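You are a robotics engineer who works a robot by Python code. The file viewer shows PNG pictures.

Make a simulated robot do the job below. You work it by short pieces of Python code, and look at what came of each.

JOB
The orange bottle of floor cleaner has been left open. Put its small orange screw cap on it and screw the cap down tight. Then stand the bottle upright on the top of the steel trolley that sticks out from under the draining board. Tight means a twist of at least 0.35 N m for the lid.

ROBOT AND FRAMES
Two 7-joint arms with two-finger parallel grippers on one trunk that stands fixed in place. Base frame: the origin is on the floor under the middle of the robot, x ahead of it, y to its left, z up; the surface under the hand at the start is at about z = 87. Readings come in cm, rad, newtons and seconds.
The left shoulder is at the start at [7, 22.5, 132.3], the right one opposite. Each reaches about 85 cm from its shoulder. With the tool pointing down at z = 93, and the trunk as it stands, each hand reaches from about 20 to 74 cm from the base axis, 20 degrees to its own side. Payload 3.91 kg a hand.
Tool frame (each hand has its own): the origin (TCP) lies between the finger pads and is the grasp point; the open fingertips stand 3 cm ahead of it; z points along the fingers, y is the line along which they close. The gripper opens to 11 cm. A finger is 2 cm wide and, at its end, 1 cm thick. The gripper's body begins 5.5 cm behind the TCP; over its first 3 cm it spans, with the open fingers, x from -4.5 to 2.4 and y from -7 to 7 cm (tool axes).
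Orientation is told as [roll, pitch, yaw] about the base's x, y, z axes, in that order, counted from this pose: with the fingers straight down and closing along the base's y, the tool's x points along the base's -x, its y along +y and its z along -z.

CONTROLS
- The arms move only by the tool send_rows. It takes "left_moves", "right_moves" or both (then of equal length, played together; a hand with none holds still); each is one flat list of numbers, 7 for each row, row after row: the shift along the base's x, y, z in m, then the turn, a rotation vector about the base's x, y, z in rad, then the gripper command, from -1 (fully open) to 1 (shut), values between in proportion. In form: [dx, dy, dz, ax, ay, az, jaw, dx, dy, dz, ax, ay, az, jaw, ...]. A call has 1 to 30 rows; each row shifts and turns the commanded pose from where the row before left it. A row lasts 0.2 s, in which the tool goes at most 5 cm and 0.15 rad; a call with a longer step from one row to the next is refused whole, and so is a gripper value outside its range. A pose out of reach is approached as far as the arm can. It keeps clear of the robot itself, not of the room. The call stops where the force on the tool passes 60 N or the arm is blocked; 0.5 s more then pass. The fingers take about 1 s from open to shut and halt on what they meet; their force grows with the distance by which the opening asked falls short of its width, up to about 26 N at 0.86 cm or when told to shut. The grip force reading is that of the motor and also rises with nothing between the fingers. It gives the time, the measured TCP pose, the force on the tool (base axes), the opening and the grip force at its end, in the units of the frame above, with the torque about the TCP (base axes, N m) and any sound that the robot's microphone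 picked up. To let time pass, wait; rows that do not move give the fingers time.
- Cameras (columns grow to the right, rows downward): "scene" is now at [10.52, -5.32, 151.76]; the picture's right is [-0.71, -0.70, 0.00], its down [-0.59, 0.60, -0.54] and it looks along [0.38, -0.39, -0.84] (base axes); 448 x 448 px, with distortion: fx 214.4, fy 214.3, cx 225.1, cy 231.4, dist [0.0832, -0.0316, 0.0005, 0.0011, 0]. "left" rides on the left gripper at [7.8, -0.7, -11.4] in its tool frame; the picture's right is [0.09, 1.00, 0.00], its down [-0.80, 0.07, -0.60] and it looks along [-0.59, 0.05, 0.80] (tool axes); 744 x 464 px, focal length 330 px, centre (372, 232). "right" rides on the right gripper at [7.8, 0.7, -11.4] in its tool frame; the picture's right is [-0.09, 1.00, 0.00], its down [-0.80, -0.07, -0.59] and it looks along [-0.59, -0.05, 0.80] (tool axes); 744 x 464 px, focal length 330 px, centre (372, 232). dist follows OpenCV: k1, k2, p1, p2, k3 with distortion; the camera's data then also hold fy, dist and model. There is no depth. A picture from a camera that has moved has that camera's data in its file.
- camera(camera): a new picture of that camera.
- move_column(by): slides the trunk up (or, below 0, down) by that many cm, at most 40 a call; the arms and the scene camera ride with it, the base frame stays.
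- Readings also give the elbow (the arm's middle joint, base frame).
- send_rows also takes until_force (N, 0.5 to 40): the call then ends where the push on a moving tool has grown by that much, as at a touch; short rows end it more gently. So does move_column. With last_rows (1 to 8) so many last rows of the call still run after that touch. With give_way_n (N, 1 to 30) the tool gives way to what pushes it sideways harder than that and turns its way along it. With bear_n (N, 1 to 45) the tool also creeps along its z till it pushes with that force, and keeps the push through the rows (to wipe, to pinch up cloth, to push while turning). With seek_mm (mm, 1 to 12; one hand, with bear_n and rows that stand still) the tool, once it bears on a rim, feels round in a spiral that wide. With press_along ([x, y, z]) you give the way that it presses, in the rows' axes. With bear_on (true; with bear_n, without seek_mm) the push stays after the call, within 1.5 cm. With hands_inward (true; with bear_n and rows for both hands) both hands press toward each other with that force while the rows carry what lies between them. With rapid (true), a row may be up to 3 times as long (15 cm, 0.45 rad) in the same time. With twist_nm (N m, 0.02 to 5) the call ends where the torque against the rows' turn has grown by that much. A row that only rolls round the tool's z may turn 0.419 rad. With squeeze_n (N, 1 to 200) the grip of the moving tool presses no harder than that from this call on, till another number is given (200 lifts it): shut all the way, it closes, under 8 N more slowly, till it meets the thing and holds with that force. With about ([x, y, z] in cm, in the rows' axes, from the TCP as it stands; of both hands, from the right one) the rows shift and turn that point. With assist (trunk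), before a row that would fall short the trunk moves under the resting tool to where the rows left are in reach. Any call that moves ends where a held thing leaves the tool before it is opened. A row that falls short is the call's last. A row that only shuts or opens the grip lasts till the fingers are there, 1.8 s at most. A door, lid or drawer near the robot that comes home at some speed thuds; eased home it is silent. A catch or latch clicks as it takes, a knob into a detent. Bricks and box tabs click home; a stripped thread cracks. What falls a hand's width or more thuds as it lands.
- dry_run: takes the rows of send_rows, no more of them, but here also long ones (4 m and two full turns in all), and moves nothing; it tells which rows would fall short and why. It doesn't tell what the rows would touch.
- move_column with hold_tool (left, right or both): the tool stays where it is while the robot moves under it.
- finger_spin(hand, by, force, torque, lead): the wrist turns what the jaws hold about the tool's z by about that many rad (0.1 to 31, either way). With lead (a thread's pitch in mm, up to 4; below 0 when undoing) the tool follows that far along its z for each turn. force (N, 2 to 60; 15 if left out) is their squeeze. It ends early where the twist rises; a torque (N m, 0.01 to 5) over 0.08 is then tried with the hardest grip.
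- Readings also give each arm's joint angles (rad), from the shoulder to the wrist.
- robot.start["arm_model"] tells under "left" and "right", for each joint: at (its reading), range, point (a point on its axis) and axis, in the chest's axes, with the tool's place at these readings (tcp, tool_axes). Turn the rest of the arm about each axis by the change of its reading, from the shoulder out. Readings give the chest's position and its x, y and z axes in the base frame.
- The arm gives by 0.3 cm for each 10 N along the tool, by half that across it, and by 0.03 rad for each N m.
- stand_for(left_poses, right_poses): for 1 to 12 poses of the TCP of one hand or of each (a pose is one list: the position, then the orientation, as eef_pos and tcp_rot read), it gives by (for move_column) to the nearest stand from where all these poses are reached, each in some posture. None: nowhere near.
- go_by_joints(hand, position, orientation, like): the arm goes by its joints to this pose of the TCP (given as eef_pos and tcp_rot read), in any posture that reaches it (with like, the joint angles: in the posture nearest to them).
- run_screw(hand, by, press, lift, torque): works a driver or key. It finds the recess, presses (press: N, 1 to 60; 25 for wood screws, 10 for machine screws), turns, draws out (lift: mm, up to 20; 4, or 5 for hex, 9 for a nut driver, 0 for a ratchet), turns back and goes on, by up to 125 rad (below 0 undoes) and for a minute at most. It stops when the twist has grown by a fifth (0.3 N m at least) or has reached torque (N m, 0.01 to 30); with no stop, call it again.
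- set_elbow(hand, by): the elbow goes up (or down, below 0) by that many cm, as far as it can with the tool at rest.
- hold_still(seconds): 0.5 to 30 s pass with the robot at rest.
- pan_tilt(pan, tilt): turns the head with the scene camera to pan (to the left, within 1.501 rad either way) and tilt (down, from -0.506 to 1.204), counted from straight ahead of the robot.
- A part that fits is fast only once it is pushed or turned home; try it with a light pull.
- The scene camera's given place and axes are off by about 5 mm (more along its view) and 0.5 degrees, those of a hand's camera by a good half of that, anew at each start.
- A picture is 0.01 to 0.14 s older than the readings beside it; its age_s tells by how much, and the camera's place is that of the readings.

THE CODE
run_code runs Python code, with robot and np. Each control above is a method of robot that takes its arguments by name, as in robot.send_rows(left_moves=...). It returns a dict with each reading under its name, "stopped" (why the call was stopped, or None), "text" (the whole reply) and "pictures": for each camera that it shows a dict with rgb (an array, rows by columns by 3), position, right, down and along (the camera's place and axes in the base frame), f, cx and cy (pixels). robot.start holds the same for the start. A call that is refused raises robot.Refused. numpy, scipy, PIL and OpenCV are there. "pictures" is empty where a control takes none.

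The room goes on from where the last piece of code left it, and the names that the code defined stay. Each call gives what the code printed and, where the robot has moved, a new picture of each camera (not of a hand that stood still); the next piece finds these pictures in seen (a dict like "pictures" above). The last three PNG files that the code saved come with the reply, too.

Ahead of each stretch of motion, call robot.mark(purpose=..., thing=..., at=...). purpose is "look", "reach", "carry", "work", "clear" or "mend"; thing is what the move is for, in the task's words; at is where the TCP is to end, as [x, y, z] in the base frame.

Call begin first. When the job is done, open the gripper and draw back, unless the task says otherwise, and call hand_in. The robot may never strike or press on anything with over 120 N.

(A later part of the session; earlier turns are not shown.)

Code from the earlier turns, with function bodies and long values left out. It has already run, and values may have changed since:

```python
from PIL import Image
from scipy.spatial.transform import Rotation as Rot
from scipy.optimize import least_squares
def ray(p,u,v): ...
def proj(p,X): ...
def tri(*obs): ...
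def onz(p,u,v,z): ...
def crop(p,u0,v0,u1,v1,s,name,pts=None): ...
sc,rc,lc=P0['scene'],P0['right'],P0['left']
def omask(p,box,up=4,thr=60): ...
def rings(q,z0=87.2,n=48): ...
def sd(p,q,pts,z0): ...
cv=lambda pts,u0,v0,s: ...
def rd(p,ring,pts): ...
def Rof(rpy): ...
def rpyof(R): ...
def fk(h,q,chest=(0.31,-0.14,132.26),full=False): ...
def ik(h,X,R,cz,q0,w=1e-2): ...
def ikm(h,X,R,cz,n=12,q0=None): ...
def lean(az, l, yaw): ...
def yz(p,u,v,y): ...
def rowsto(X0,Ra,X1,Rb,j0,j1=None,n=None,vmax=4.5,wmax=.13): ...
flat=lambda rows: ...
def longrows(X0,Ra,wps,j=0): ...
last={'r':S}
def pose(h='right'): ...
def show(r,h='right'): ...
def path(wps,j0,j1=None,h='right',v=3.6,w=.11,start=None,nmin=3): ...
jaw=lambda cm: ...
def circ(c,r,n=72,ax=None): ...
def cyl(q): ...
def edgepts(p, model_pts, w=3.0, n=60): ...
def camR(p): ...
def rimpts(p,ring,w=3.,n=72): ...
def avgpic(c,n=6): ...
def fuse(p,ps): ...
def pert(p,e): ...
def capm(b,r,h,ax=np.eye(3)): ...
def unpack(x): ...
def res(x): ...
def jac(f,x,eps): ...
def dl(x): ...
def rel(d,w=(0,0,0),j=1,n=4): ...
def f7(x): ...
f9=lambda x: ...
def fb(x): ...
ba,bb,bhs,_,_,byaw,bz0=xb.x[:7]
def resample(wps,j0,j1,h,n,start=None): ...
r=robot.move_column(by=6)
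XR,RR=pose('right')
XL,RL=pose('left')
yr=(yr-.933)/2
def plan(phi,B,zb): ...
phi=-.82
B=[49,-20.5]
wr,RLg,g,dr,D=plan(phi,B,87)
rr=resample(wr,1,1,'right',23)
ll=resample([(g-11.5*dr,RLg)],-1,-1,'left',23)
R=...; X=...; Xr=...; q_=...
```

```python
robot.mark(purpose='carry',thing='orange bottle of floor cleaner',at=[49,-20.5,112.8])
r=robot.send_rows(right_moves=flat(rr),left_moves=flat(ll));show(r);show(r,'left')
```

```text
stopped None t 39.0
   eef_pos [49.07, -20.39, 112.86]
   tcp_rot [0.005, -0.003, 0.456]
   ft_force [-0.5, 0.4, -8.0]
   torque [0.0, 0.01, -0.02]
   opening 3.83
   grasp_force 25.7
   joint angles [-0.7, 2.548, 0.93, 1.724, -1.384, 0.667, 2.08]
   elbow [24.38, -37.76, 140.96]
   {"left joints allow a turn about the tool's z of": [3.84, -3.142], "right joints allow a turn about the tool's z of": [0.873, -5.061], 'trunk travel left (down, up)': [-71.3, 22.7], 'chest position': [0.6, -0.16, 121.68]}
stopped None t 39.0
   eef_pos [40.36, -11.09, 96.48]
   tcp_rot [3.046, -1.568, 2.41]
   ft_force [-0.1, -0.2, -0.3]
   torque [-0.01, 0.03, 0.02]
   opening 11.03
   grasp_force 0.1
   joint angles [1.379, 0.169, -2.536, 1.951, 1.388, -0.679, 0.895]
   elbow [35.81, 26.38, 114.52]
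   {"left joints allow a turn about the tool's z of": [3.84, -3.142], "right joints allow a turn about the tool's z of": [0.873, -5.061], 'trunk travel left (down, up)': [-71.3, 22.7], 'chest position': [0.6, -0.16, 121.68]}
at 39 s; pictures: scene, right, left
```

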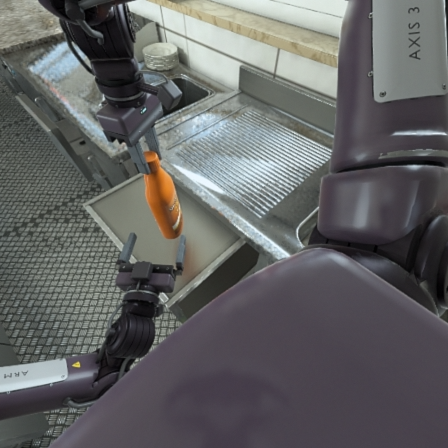

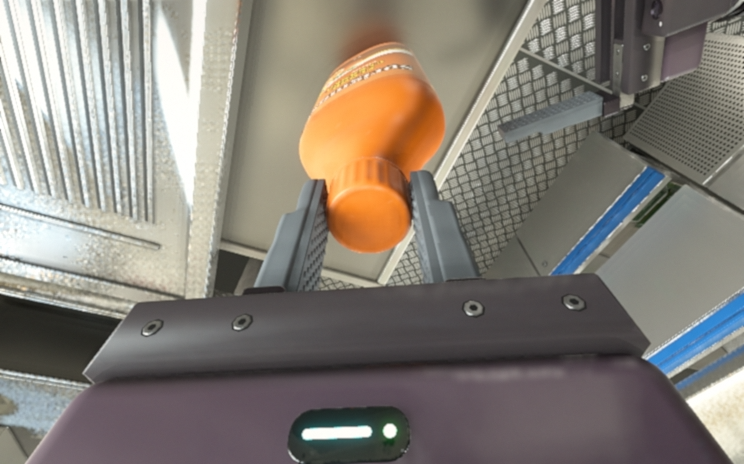

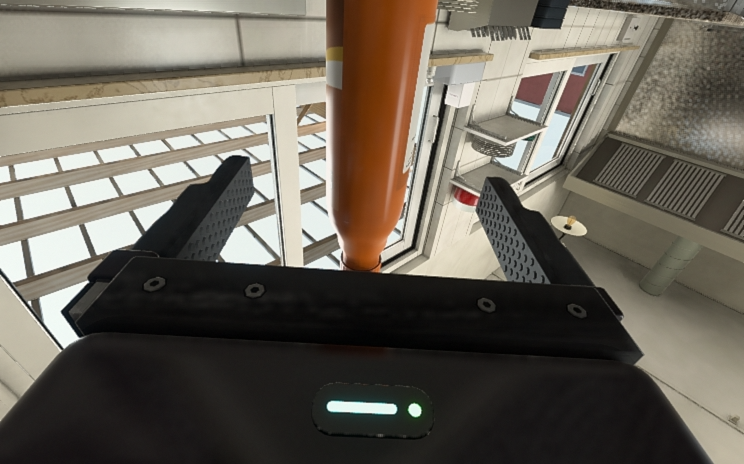

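```python
pl=seen['left'];XR,RR=pose('right');XL,RL=pose('left')
byaw2=byaw+(rpyof(RR)[2]+.932)
Lc=pert(pl,np.array([.17,.05,0,0,.004,0]))
print('tips',proj(Lc,[XL+RL@[1,s*5.7,3] for s in (-1,1)]),'obs (249,157) (487,177)')
im=pl['rgb'].astype(float);pts=[]
for v in range(5,200,12):
    m=np.where((im[v,300:460,0]>im[v,300:460,2]*1.6+15))[0]
    if len(m)>40: pts+=[(300+m[0]-.5,v),(300+m[-1]+.5,v)]
pts=np.array(pts)
ey=RL[:,1]
f=lambda x:sd(Lc,[*(XR[:2]+x[0]*ey[:2]),byaw2,ba,x[1],bhs,21.7,23.3,1.66],pts,XR[2]-25.8)
s_=least_squares(f,[0.01,3.2],jac=lambda x:jac(f,x,[.01,.01]),loss='soft_l1');print(s_.x,np.std(s_.fun),byaw2-np.pi)
bc=np.r_[XR[:2]+s_.x[0]*ey[:2],XL[2]];print('bottle in left tool',RL.T@(bc-XL))
crop(pl,280,0,480,290,4,'a.png',np.vstack([pts]+[proj(Lc,x) for x in rings([*bc[:2],byaw2,ba,s_.x[1],bhs,21.7,23.3,1.66],XR[2]-25.8)]));
```

```text
tips [[247.525 157.954]
 [489.462 177.748]] obs (249,157) (487,177)
[0.096 2.618] 10.784282866007935 -0.8262395384868122
bottle in left tool [ 0.036  0.211 12.741]
at 39 s; pictures: a.png
```

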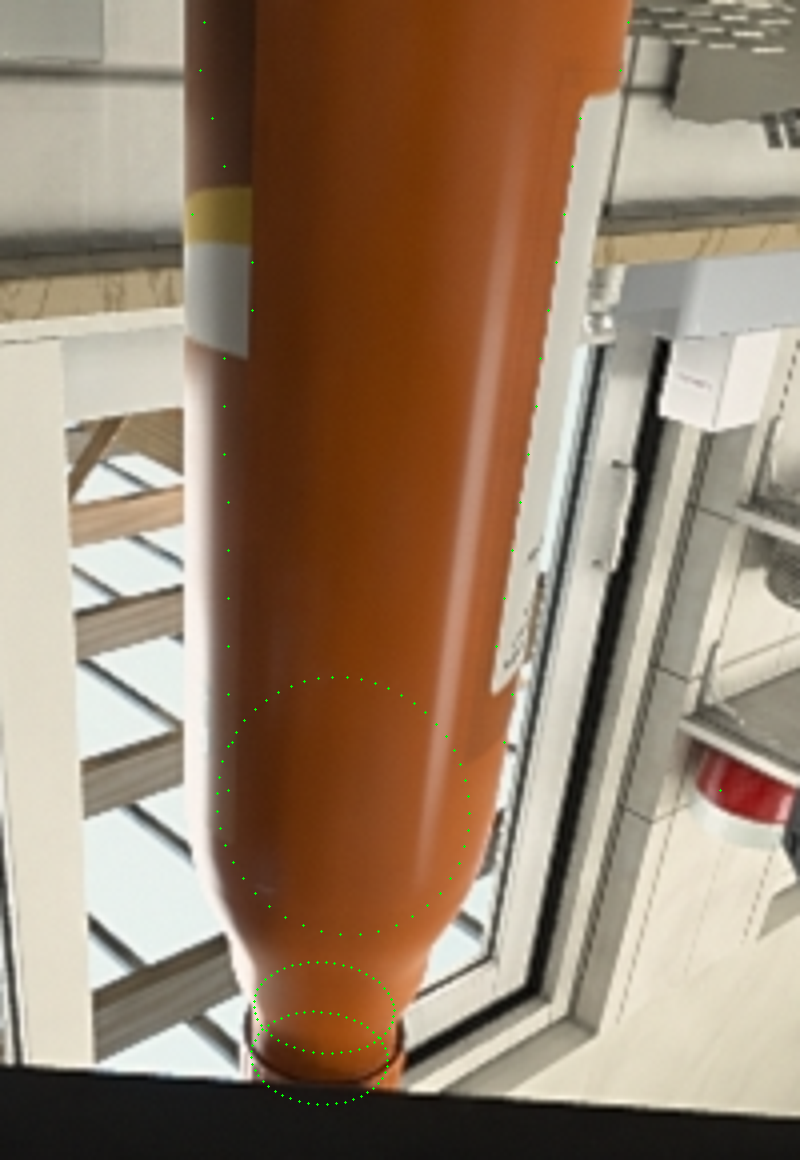

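```python
d=RL@np.array([0,.18,11.6]);d[2]=0
rows=rel(d,j=-1,n=7)
for i,rw in enumerate(rows): rw[6]=-1+(jaw(9.3)+1)*(i+1)/7
robot.mark(purpose='reach',thing='orange bottle of floor cleaner',at=[float(v) for v in XL+d])
r=robot.send_rows(left_moves=flat(rows));show(r,'left');print(r['right_ft_force'],r['right_torque'])
if not r['stopped'] and np.linalg.norm(r['left_ft_force'])<2.5:
    r=robot.send_rows(left_moves=[0,0,0,0,0,0,1],squeeze_n=200);show(r,'left');show(r)
pic11=robot.camera(camera='right')['pictures']['right']
```

```text
stopped None t 41.2
   eef_pos [48.29, -19.46, 96.57]
   tcp_rot [-1.569, -1.569, 0.751]
   ft_force [0.9, 0.6, -0.3]
   torque [0.0, -0.04, 0.0]
   opening 9.8
   grasp_force 0.0
   joint angles [1.204, 0.161, -2.115, 1.628, 0.866, -0.576, 1.091]
   elbow [34.31, 25.39, 110.32]
   {"left joints allow a turn about the tool's z of": [4.538, -2.967], 'trunk travel left (down, up)': [-71.3, 22.7], 'chest position': [0.63, -0.18, 121.77]}
[-0.9, -0.8, -9.0] [0.01, 0.04, 0.01]
stopped None t 42.9
   eef_pos [48.25, -19.41, 96.56]
   tcp_rot [-1.35, -1.566, 0.53]
   ft_force [1.5, 0.8, 0.3]
   torque [0.03, 0.05, 0.1]
   opening 6.09
   grasp_force 26.1
   joint angles [1.203, 0.162, -2.114, 1.632, 0.866, -0.574, 1.091]
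   elbow [34.58, 25.63, 110.3]
   {"left joints allow a turn about the tool's z of": [4.538, -2.967], 'trunk travel left (down, up)': [-71.3, 22.7], 'chest position': [0.63, -0.18, 121.77]}
stopped None t 42.9
   eef_pos [49.04, -20.36, 112.92]
   tcp_rot [0.004, 0.0, 0.452]
   ft_force [-0.6, -0.5, -4.4]
   torque [-0.02, 0.11, -0.13]
   opening 3.83
   grasp_force 25.4
   joint angles [-0.702, 2.552, 0.93, 1.721, -1.386, 0.668, 2.08]
   elbow [24.55, -37.58, 140.56]
   {"left joints allow a turn about the tool's z of": [4.538, -2.967], 'trunk travel left (down, up)': [-71.3, 22.7], 'chest position': [0.63, -0.18, 121.77]}
at 43 s; pictures: scene, left
```

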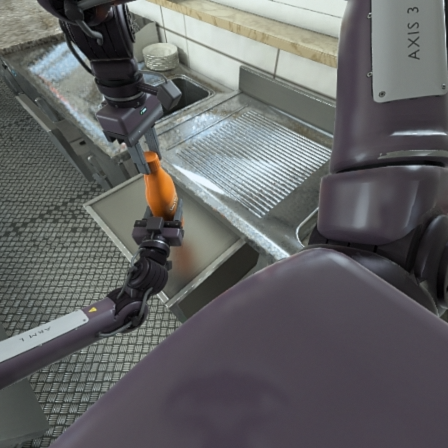

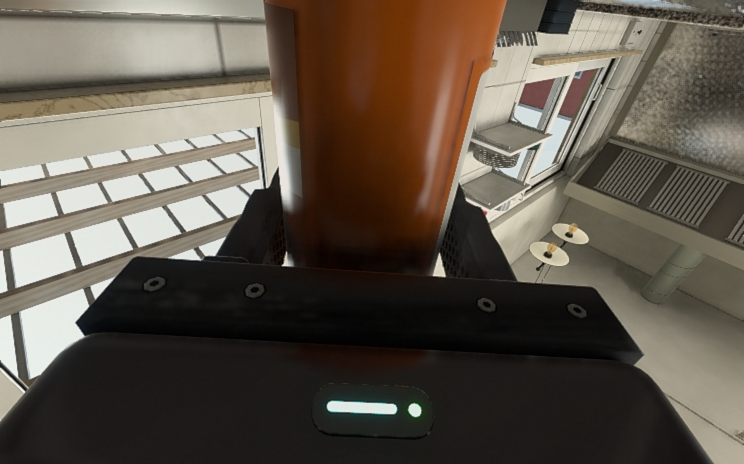

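```python
robot.mark(purpose='work',thing='small orange screw cap',at=[49,-20.4,112.9])
y0=r['right_tcp_rot'][2]
rows=[[0,0,-.00002,0,0,-.03,1]]*26
r=robot.send_rows(right_moves=flat(rows),twist_nm=.6);show(r);show(r,'left');print('turned',r['right_tcp_rot'][2]-y0)
pic12=robot.camera(camera='right')['pictures']['right']
Image.fromarray(np.hstack([crop(p,280,30,470,270,4,None) for p in (pic11,pic12)])).save('a.png')
```

```text
stopped stopped in row 8 (right hand): the torque grew by the amount asked; the commanded pose is now the measured one t 46.3
   eef_pos [49.07, -20.45, 112.89]
   tcp_rot [0.005, 0.003, 0.276]
   ft_force [0.5, 0.1, -7.0]
   torque [-0.02, 0.04, -0.03]
   opening 3.83
   grasp_force 25.3
   joint angles [-0.71, 2.546, 0.942, 1.717, -1.398, 0.661, 2.251]
   elbow [24.83, -38.07, 140.45]
   {"right joints allow a turn about the tool's z of": [0.698, -5.236], 'trunk travel left (down, up)': [-71.4, 22.6], 'chest position': [0.62, -0.19, 121.77], 'stopped in row 8 (right hand)': 'the torque grew by the amount asked; the commanded pose is now the measured one'}
stopped stopped in row 8 (right hand): the torque grew by the amount asked; the commanded pose is now the measured one t 46.3
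   eef_pos [48.17, -19.61, 96.56]
   tcp_rot [-1.221, -1.56, 0.38]
   ft_force [-0.5, -1.2, 0.0]
   torque [0.05, -0.03, -0.03]
   opening 6.09
   grasp_force 26.3
   joint angles [1.208, 0.171, -2.11, 1.635, 0.843, -0.553, 1.112]
   elbow [34.64, 25.8, 110.18]
   {"right joints allow a turn about the tool's z of": [0.698, -5.236], 'trunk travel left (down, up)': [-71.4, 22.6], 'chest position': [0.62, -0.19, 121.77], 'stopped in row 8 (right hand)': 'the torque grew by the amount asked; the commanded pose is now the measured one'}
turned -0.176
at 46 s; pictures: scene, right, left, a.png
```

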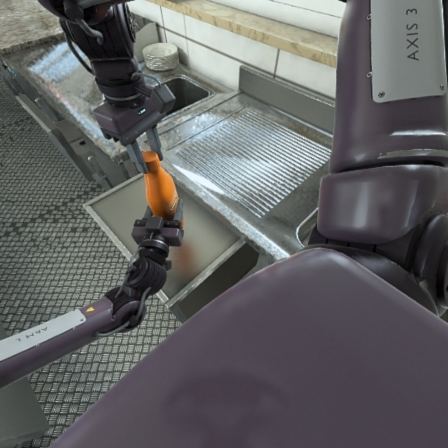

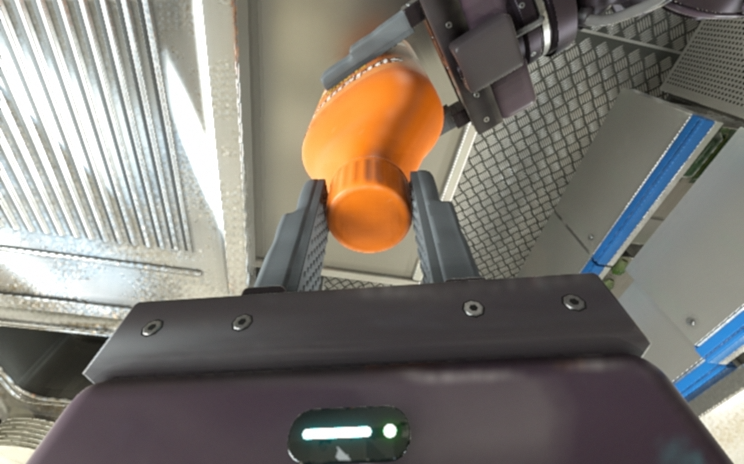

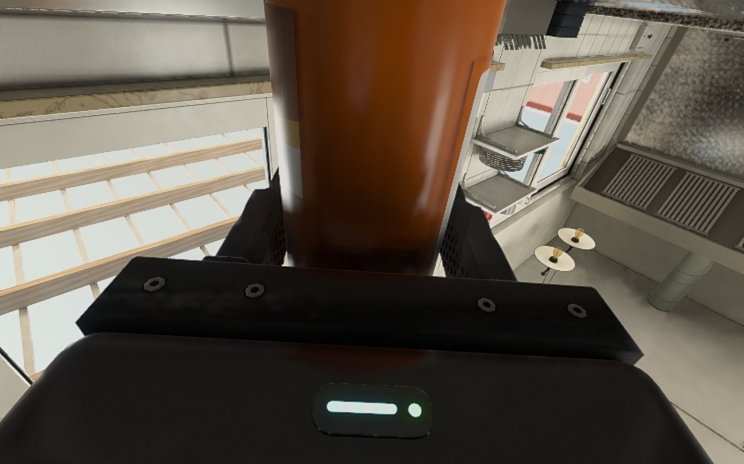

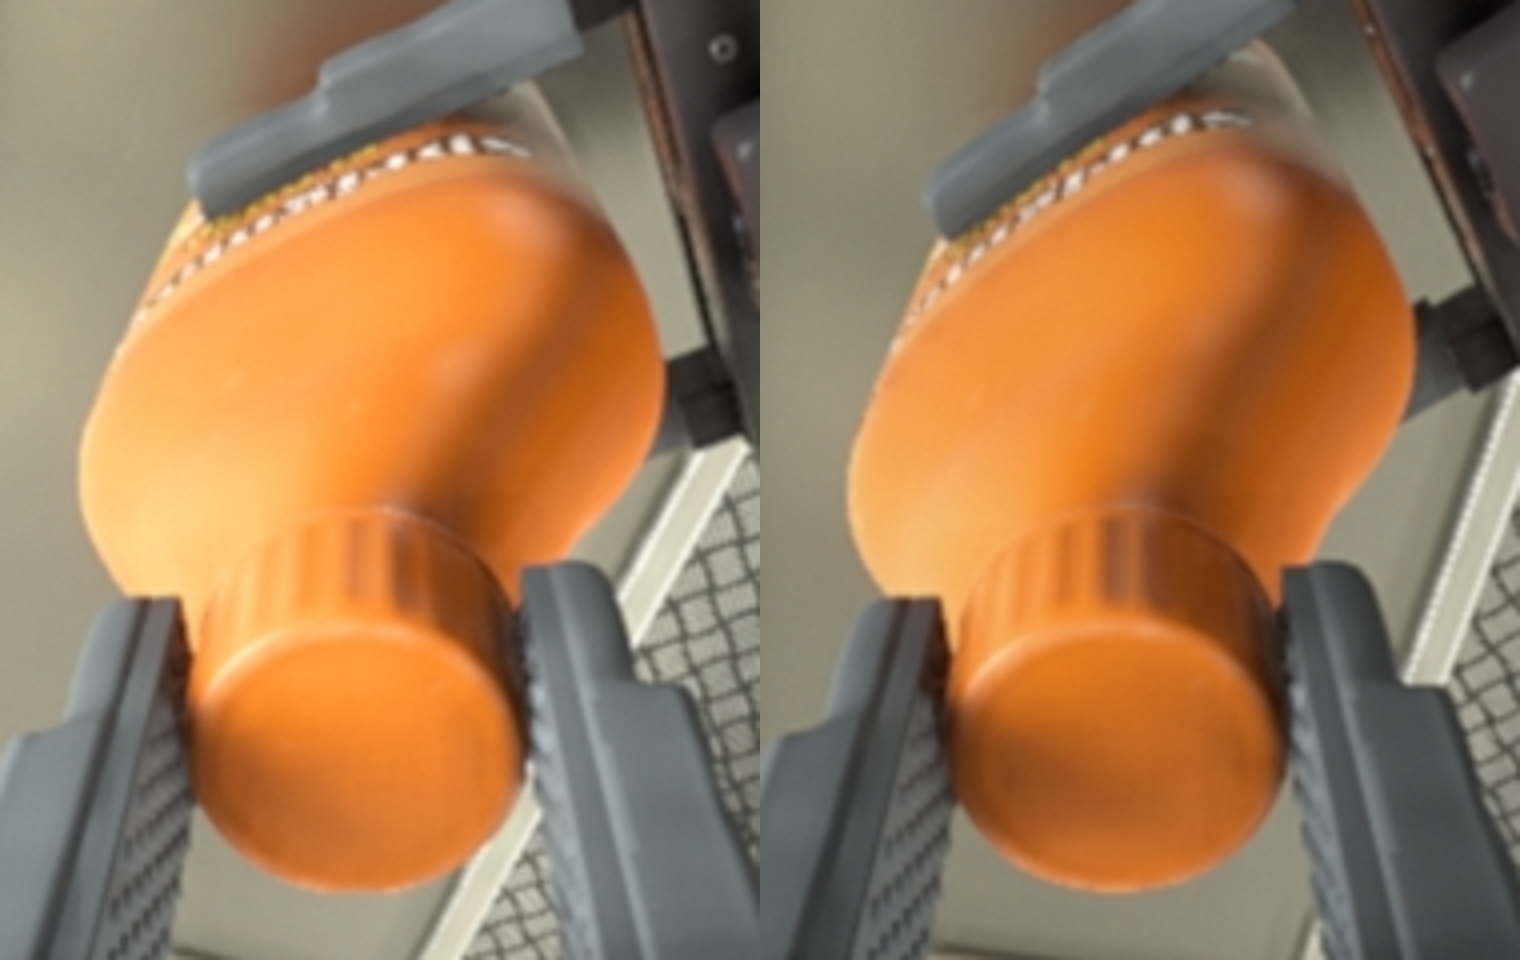

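```python
y0=r['right_tcp_rot'][2]
rows=[[0,0,0,0,0,-.025,1]]*3+[[0]*6+[1]]*2
r=robot.send_rows(right_moves=flat(rows));show(r);print('left',r['left_torque'],r['left_ft_force'],'turned',r['right_tcp_rot'][2]-y0)
```

```text
stopped None t 47.4
   eef_pos [49.08, -20.41, 112.86]
   tcp_rot [0.004, 0.002, 0.216]
   ft_force [-0.8, -0.6, -7.4]
   torque [-0.03, 0.0, 0.57]
   opening 3.83
   grasp_force 25.7
   joint angles [-0.716, 2.548, 0.948, 1.716, -1.401, 0.66, 2.311]
   elbow [24.75, -37.67, 140.55]
   {"right joints allow a turn about the tool's z of": [0.698, -5.236], 'trunk travel left (down, up)': [-71.4, 22.6], 'chest position': [0.64, -0.16, 121.77]}
left [-0.04, 0.08, -0.56] [0.2, 0.2, 0.5] turned -0.060000000000000026
at 47 s; pictures: scene, right, left
```

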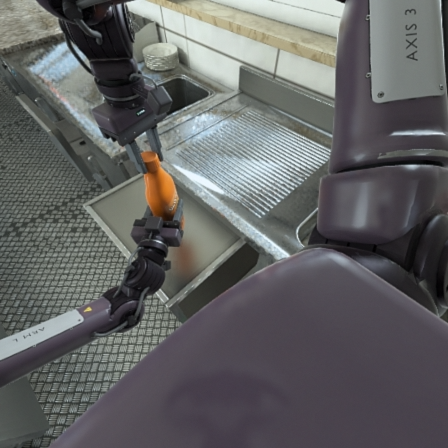

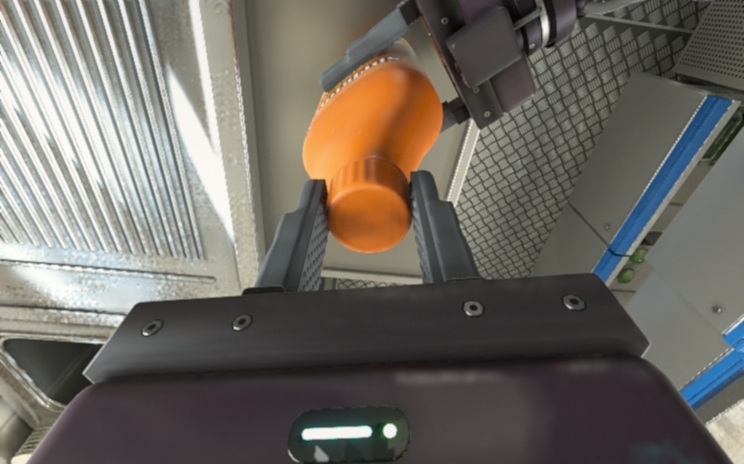

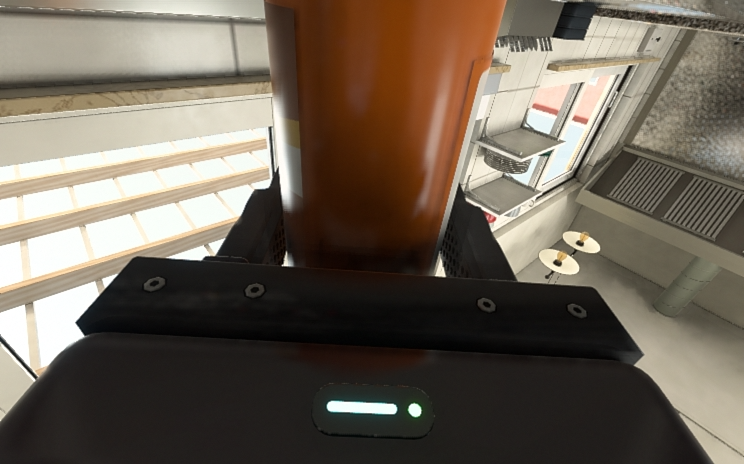

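```python
XL,RL=pose('left');d=-14*dr+[0,0,2.]
ll=[[0,0,0,0,0,0,jaw(9)]]+rel(d,j=-1,n=7)
t=robot.dry_run(left_moves=flat(ll))['text'];print(t)
if 'every row' not in t:
    d=-12*dr;ll=[[0,0,0,0,0,0,jaw(9)]]+rel(d,j=-1,n=7);print(robot.dry_run(left_moves=flat(ll))['text'])
robot.mark(purpose='clear',thing='orange bottle of floor cleaner',at=[float(v) for v in XL+d])
r=robot.send_rows(left_moves=flat(ll));show(r,'left');show(r)
assert not r['stopped'] and r['right_ft_force'][2]<-6
rows=[[0,0,-.005,0,0,0,1]]*11+[[0,0,-.003,0,0,0,1]]*12
t=robot.dry_run(right_moves=flat(rows))['text'];print(t)
assert 'every row' in t
robot.mark(purpose='carry',thing='orange bottle of floor cleaner',at=[49,-20.4,105.8])
r=robot.send_rows(right_moves=flat(rows),until_force=7);show(r)
```

```text
every row is in reach
stopped None t 50.5
   eef_pos [38.71, -9.27, 98.47]
   tcp_rot [-1.677, -1.558, 0.836]
   ft_force [-0.2, 0.2, 0.4]
   torque [-0.01, 0.04, 0.0]
   opening 10.99
   grasp_force 0.0
   joint angles [1.086, 0.522, -2.175, 2.122, 1.068, -0.44, 0.681]
   elbow [30.2, 36.32, 108.41]
   {"left joints allow a turn about the tool's z of": [3.84, -2.443], 'trunk travel left (down, up)': [-71.4, 22.6], 'chest position': [0.57, -0.09, 121.81]}
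stopped None t 50.5
   eef_pos [49.08, -20.4, 112.85]
   tcp_rot [0.002, 0.002, 0.199]
   ft_force [0.1, 0.1, -8.1]
   torque [0.01, 0.04, -0.02]
   opening 3.83
   grasp_force 25.6
   joint angles [-0.717, 2.548, 0.948, 1.712, -1.403, 0.658, 2.327]
   elbow [24.88, -37.68, 140.5]
   {"left joints allow a turn about the tool's z of": [3.84, -2.443], 'trunk travel left (down, up)': [-71.4, 22.6], 'chest position': [0.57, -0.09, 121.81]}
every row is in reach
stopped stopped in row 21 (right hand): the force on the tool changed by as much as was asked; the commanded pose now lies on the row's line, as far along as the tool got t 55.2
   eef_pos [48.99, -20.35, 105.14]
   tcp_rot [0.001, 0.003, 0.198]
   ft_force [-0.6, 0.2, -6.1]
   torque [-0.09, -0.03, -0.02]
   opening 3.83
   grasp_force 25.6
   joint angles [-0.822, 2.522, 0.874, 1.803, -1.229, 0.525, 2.435]
   elbow [26.46, -38.64, 138.02]
   {"right joints allow a turn about the tool's z of": [0.524, -5.411], 'trunk travel left (down, up)': [-71.4, 22.6], 'chest position': [0.55, -0.07, 121.78], 'stopped in row 21 (right hand)': "the force on the tool changed by as much as was asked; the commanded pose now lies on the row's line, as far along as the tool got"}
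at 55 s; pictures: scene, right, left
```

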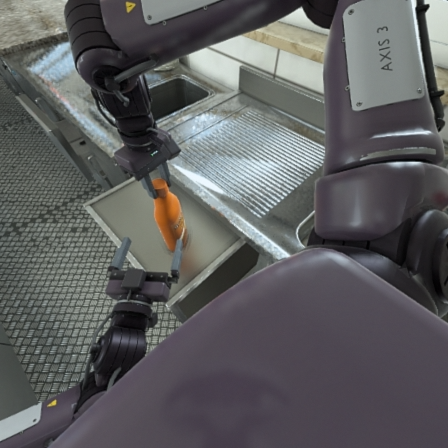

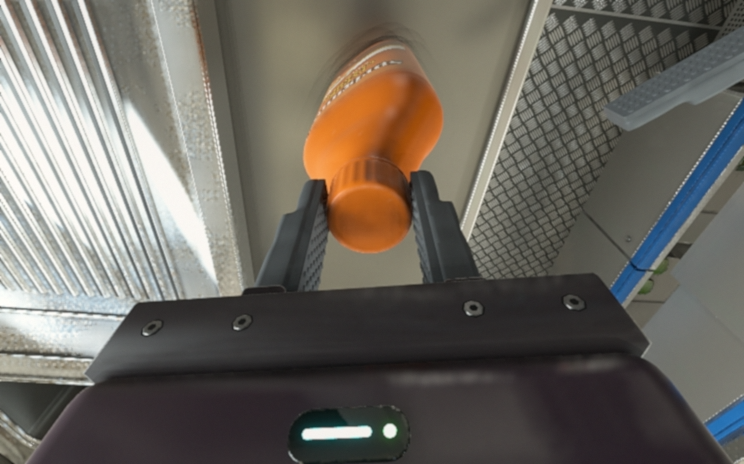

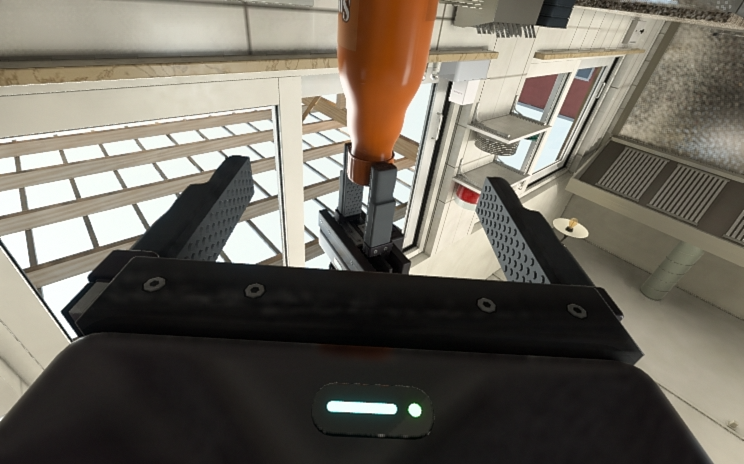

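```python
r=robot.send_rows(right_moves=flat([[0,0,-.001,0,0,0,1]]*2+[[0]*6+[1]]*2));show(r)
assert r['right_ft_force'][2]>-4
X,R=pose()
wps=[(X+[-.3,-.2,5],R),(X+[-3,-4,12],R)]
rows=[[0,0,0,0,0,0,jaw(7)]]+path(wps,jaw(7),-1,v=2.6)
t=robot.dry_run(right_moves=flat(rows))['text'];print(t)
assert 'every row' in t
robot.mark(purpose='clear',thing='orange bottle of floor cleaner',at=[float(v) for v in wps[-1][0]])
r=robot.send_rows(right_moves=flat(rows));show(r)
scf=avgpic('scene',3);crop(scf,70,130,270,320,6,'a.png')
plf=robot.camera(camera='left')['pictures']['left'];crop(plf,300,0,470,230,5,'b.png');
```

```text
stopped None t 56.2
   eef_pos [49.0, -20.35, 105.14]
   tcp_rot [0.002, 0.002, 0.199]
   ft_force [0.0, 1.5, -1.3]
   torque [0.01, 0.04, 0.02]
   opening 3.83
   grasp_force 26.2
   joint angles [-0.822, 2.52, 0.873, 1.801, -1.227, 0.524, 2.433]
   elbow [26.46, -38.64, 138.02]
   {"right joints allow a turn about the tool's z of": [0.524, -5.411], 'trunk travel left (down, up)': [-71.4, 22.6], 'chest position': [0.54, -0.02, 121.95]}
every row is in reach
stopped None t 59.4
   eef_pos [45.9, -24.47, 116.92]
   tcp_rot [0.006, -0.005, 0.206]
   ft_force [0.2, 1.1, -0.7]
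   torque [-0.03, 0.01, 0.01]
   opening 11.01
   grasp_force 0.1
   joint angles [-0.452, 2.51, 0.74, 1.805, -1.367, 0.796, 2.248]
   elbow [19.11, -39.14, 143.77]
   {"right joints allow a turn about the tool's z of": [0.698, -5.236], 'trunk travel left (down, up)': [-71.3, 22.7], 'chest position': [0.4, -0.05, 121.83]}
at 59 s; pictures: scene, right, a.png, b.png
```

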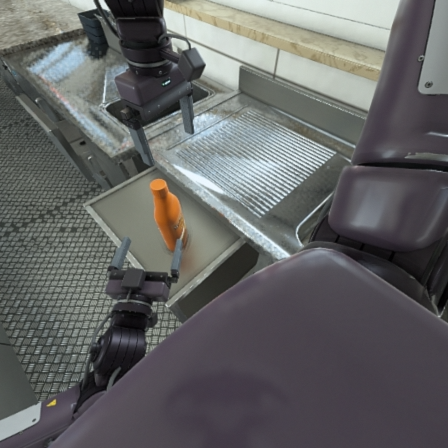

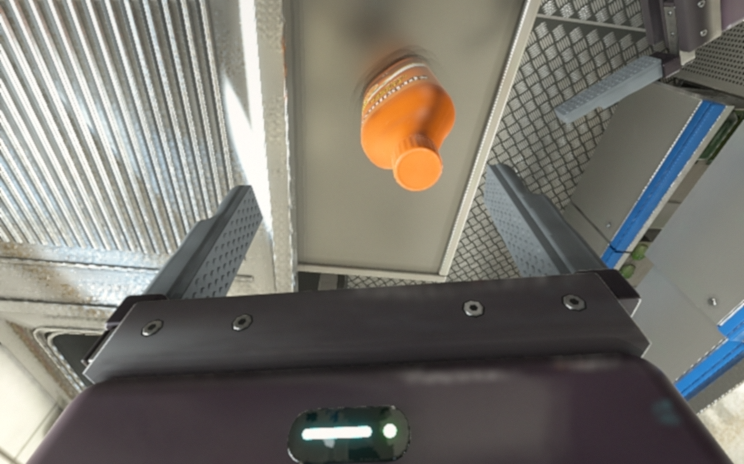

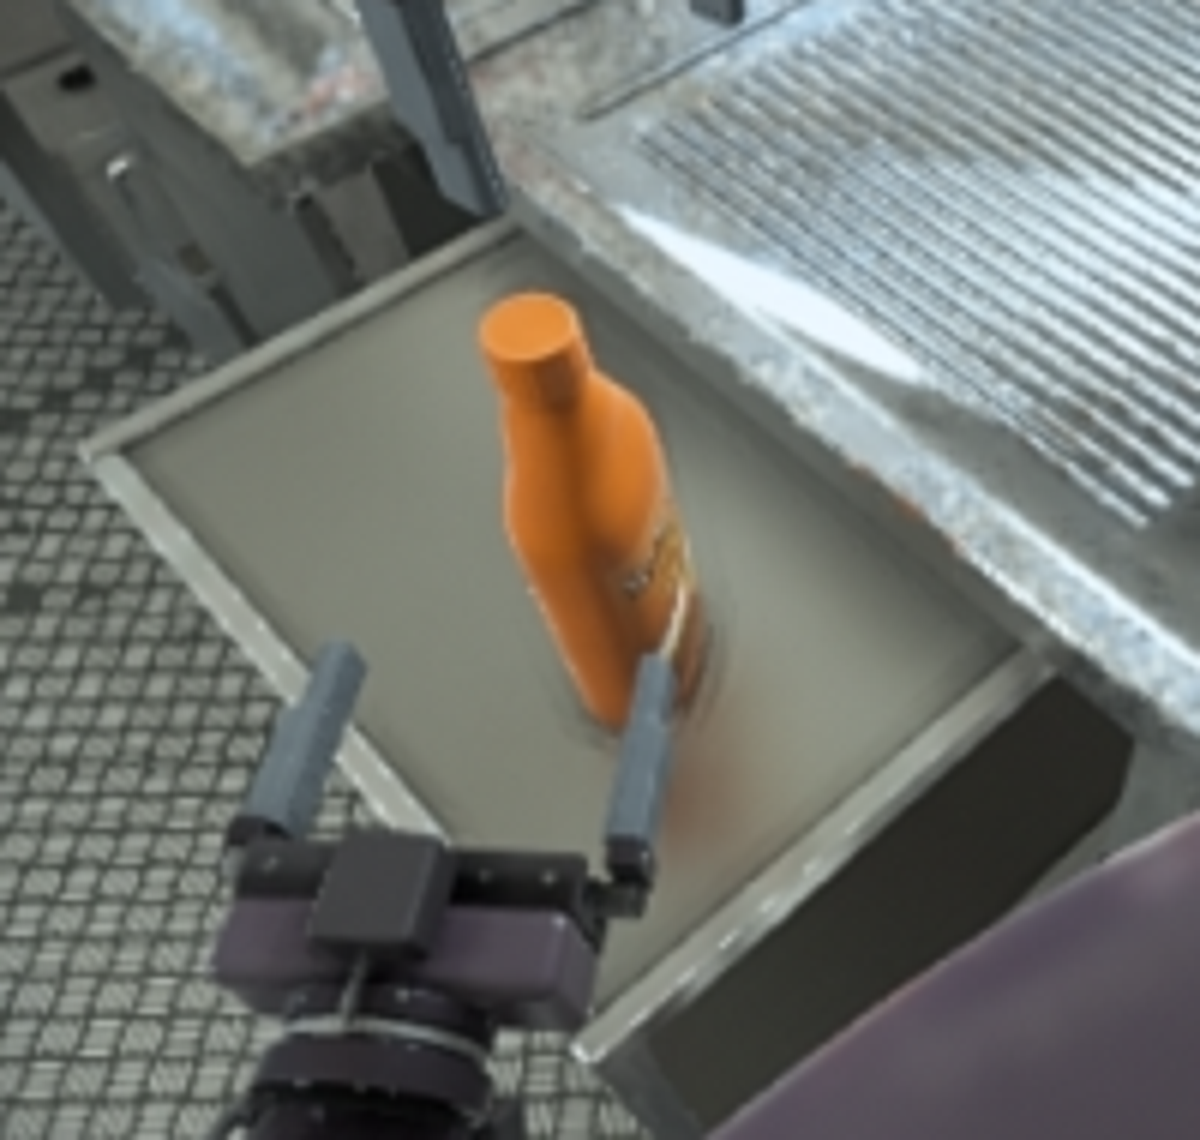

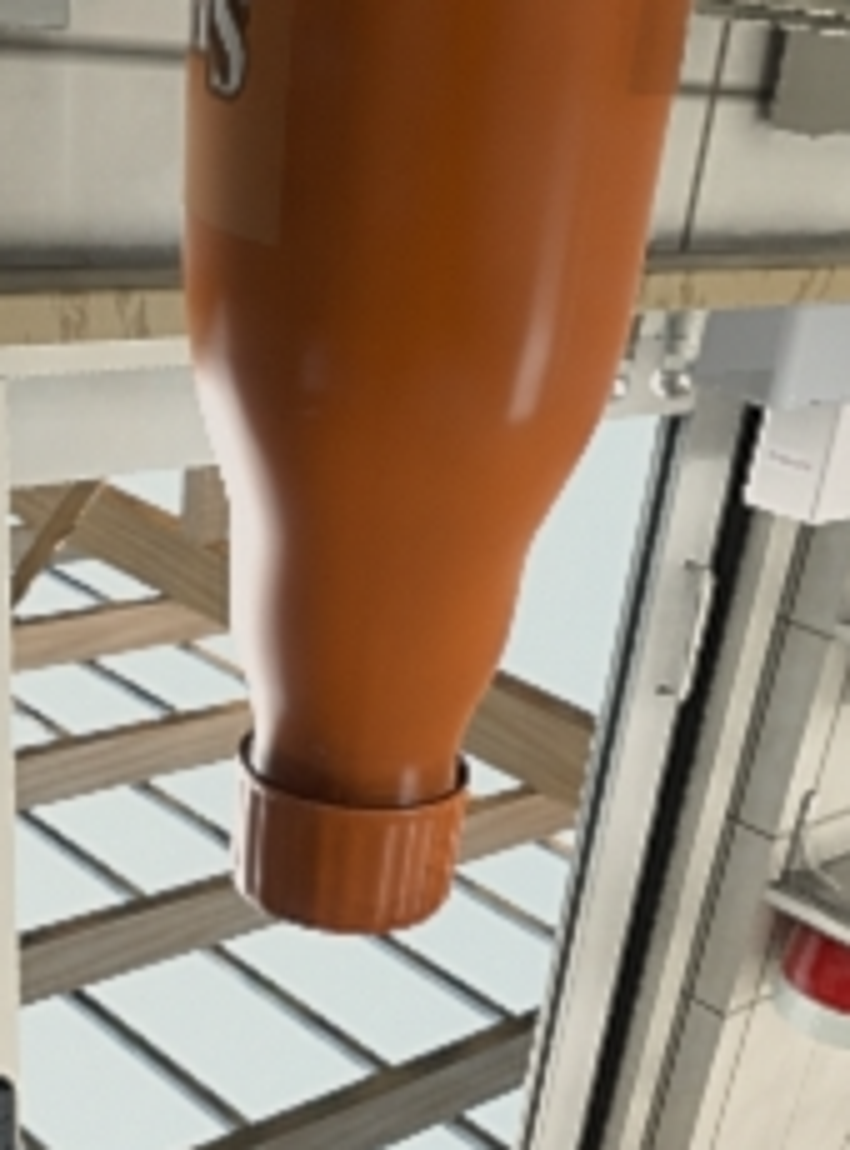

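Request:
hand_in()

```text
Handed in.
```

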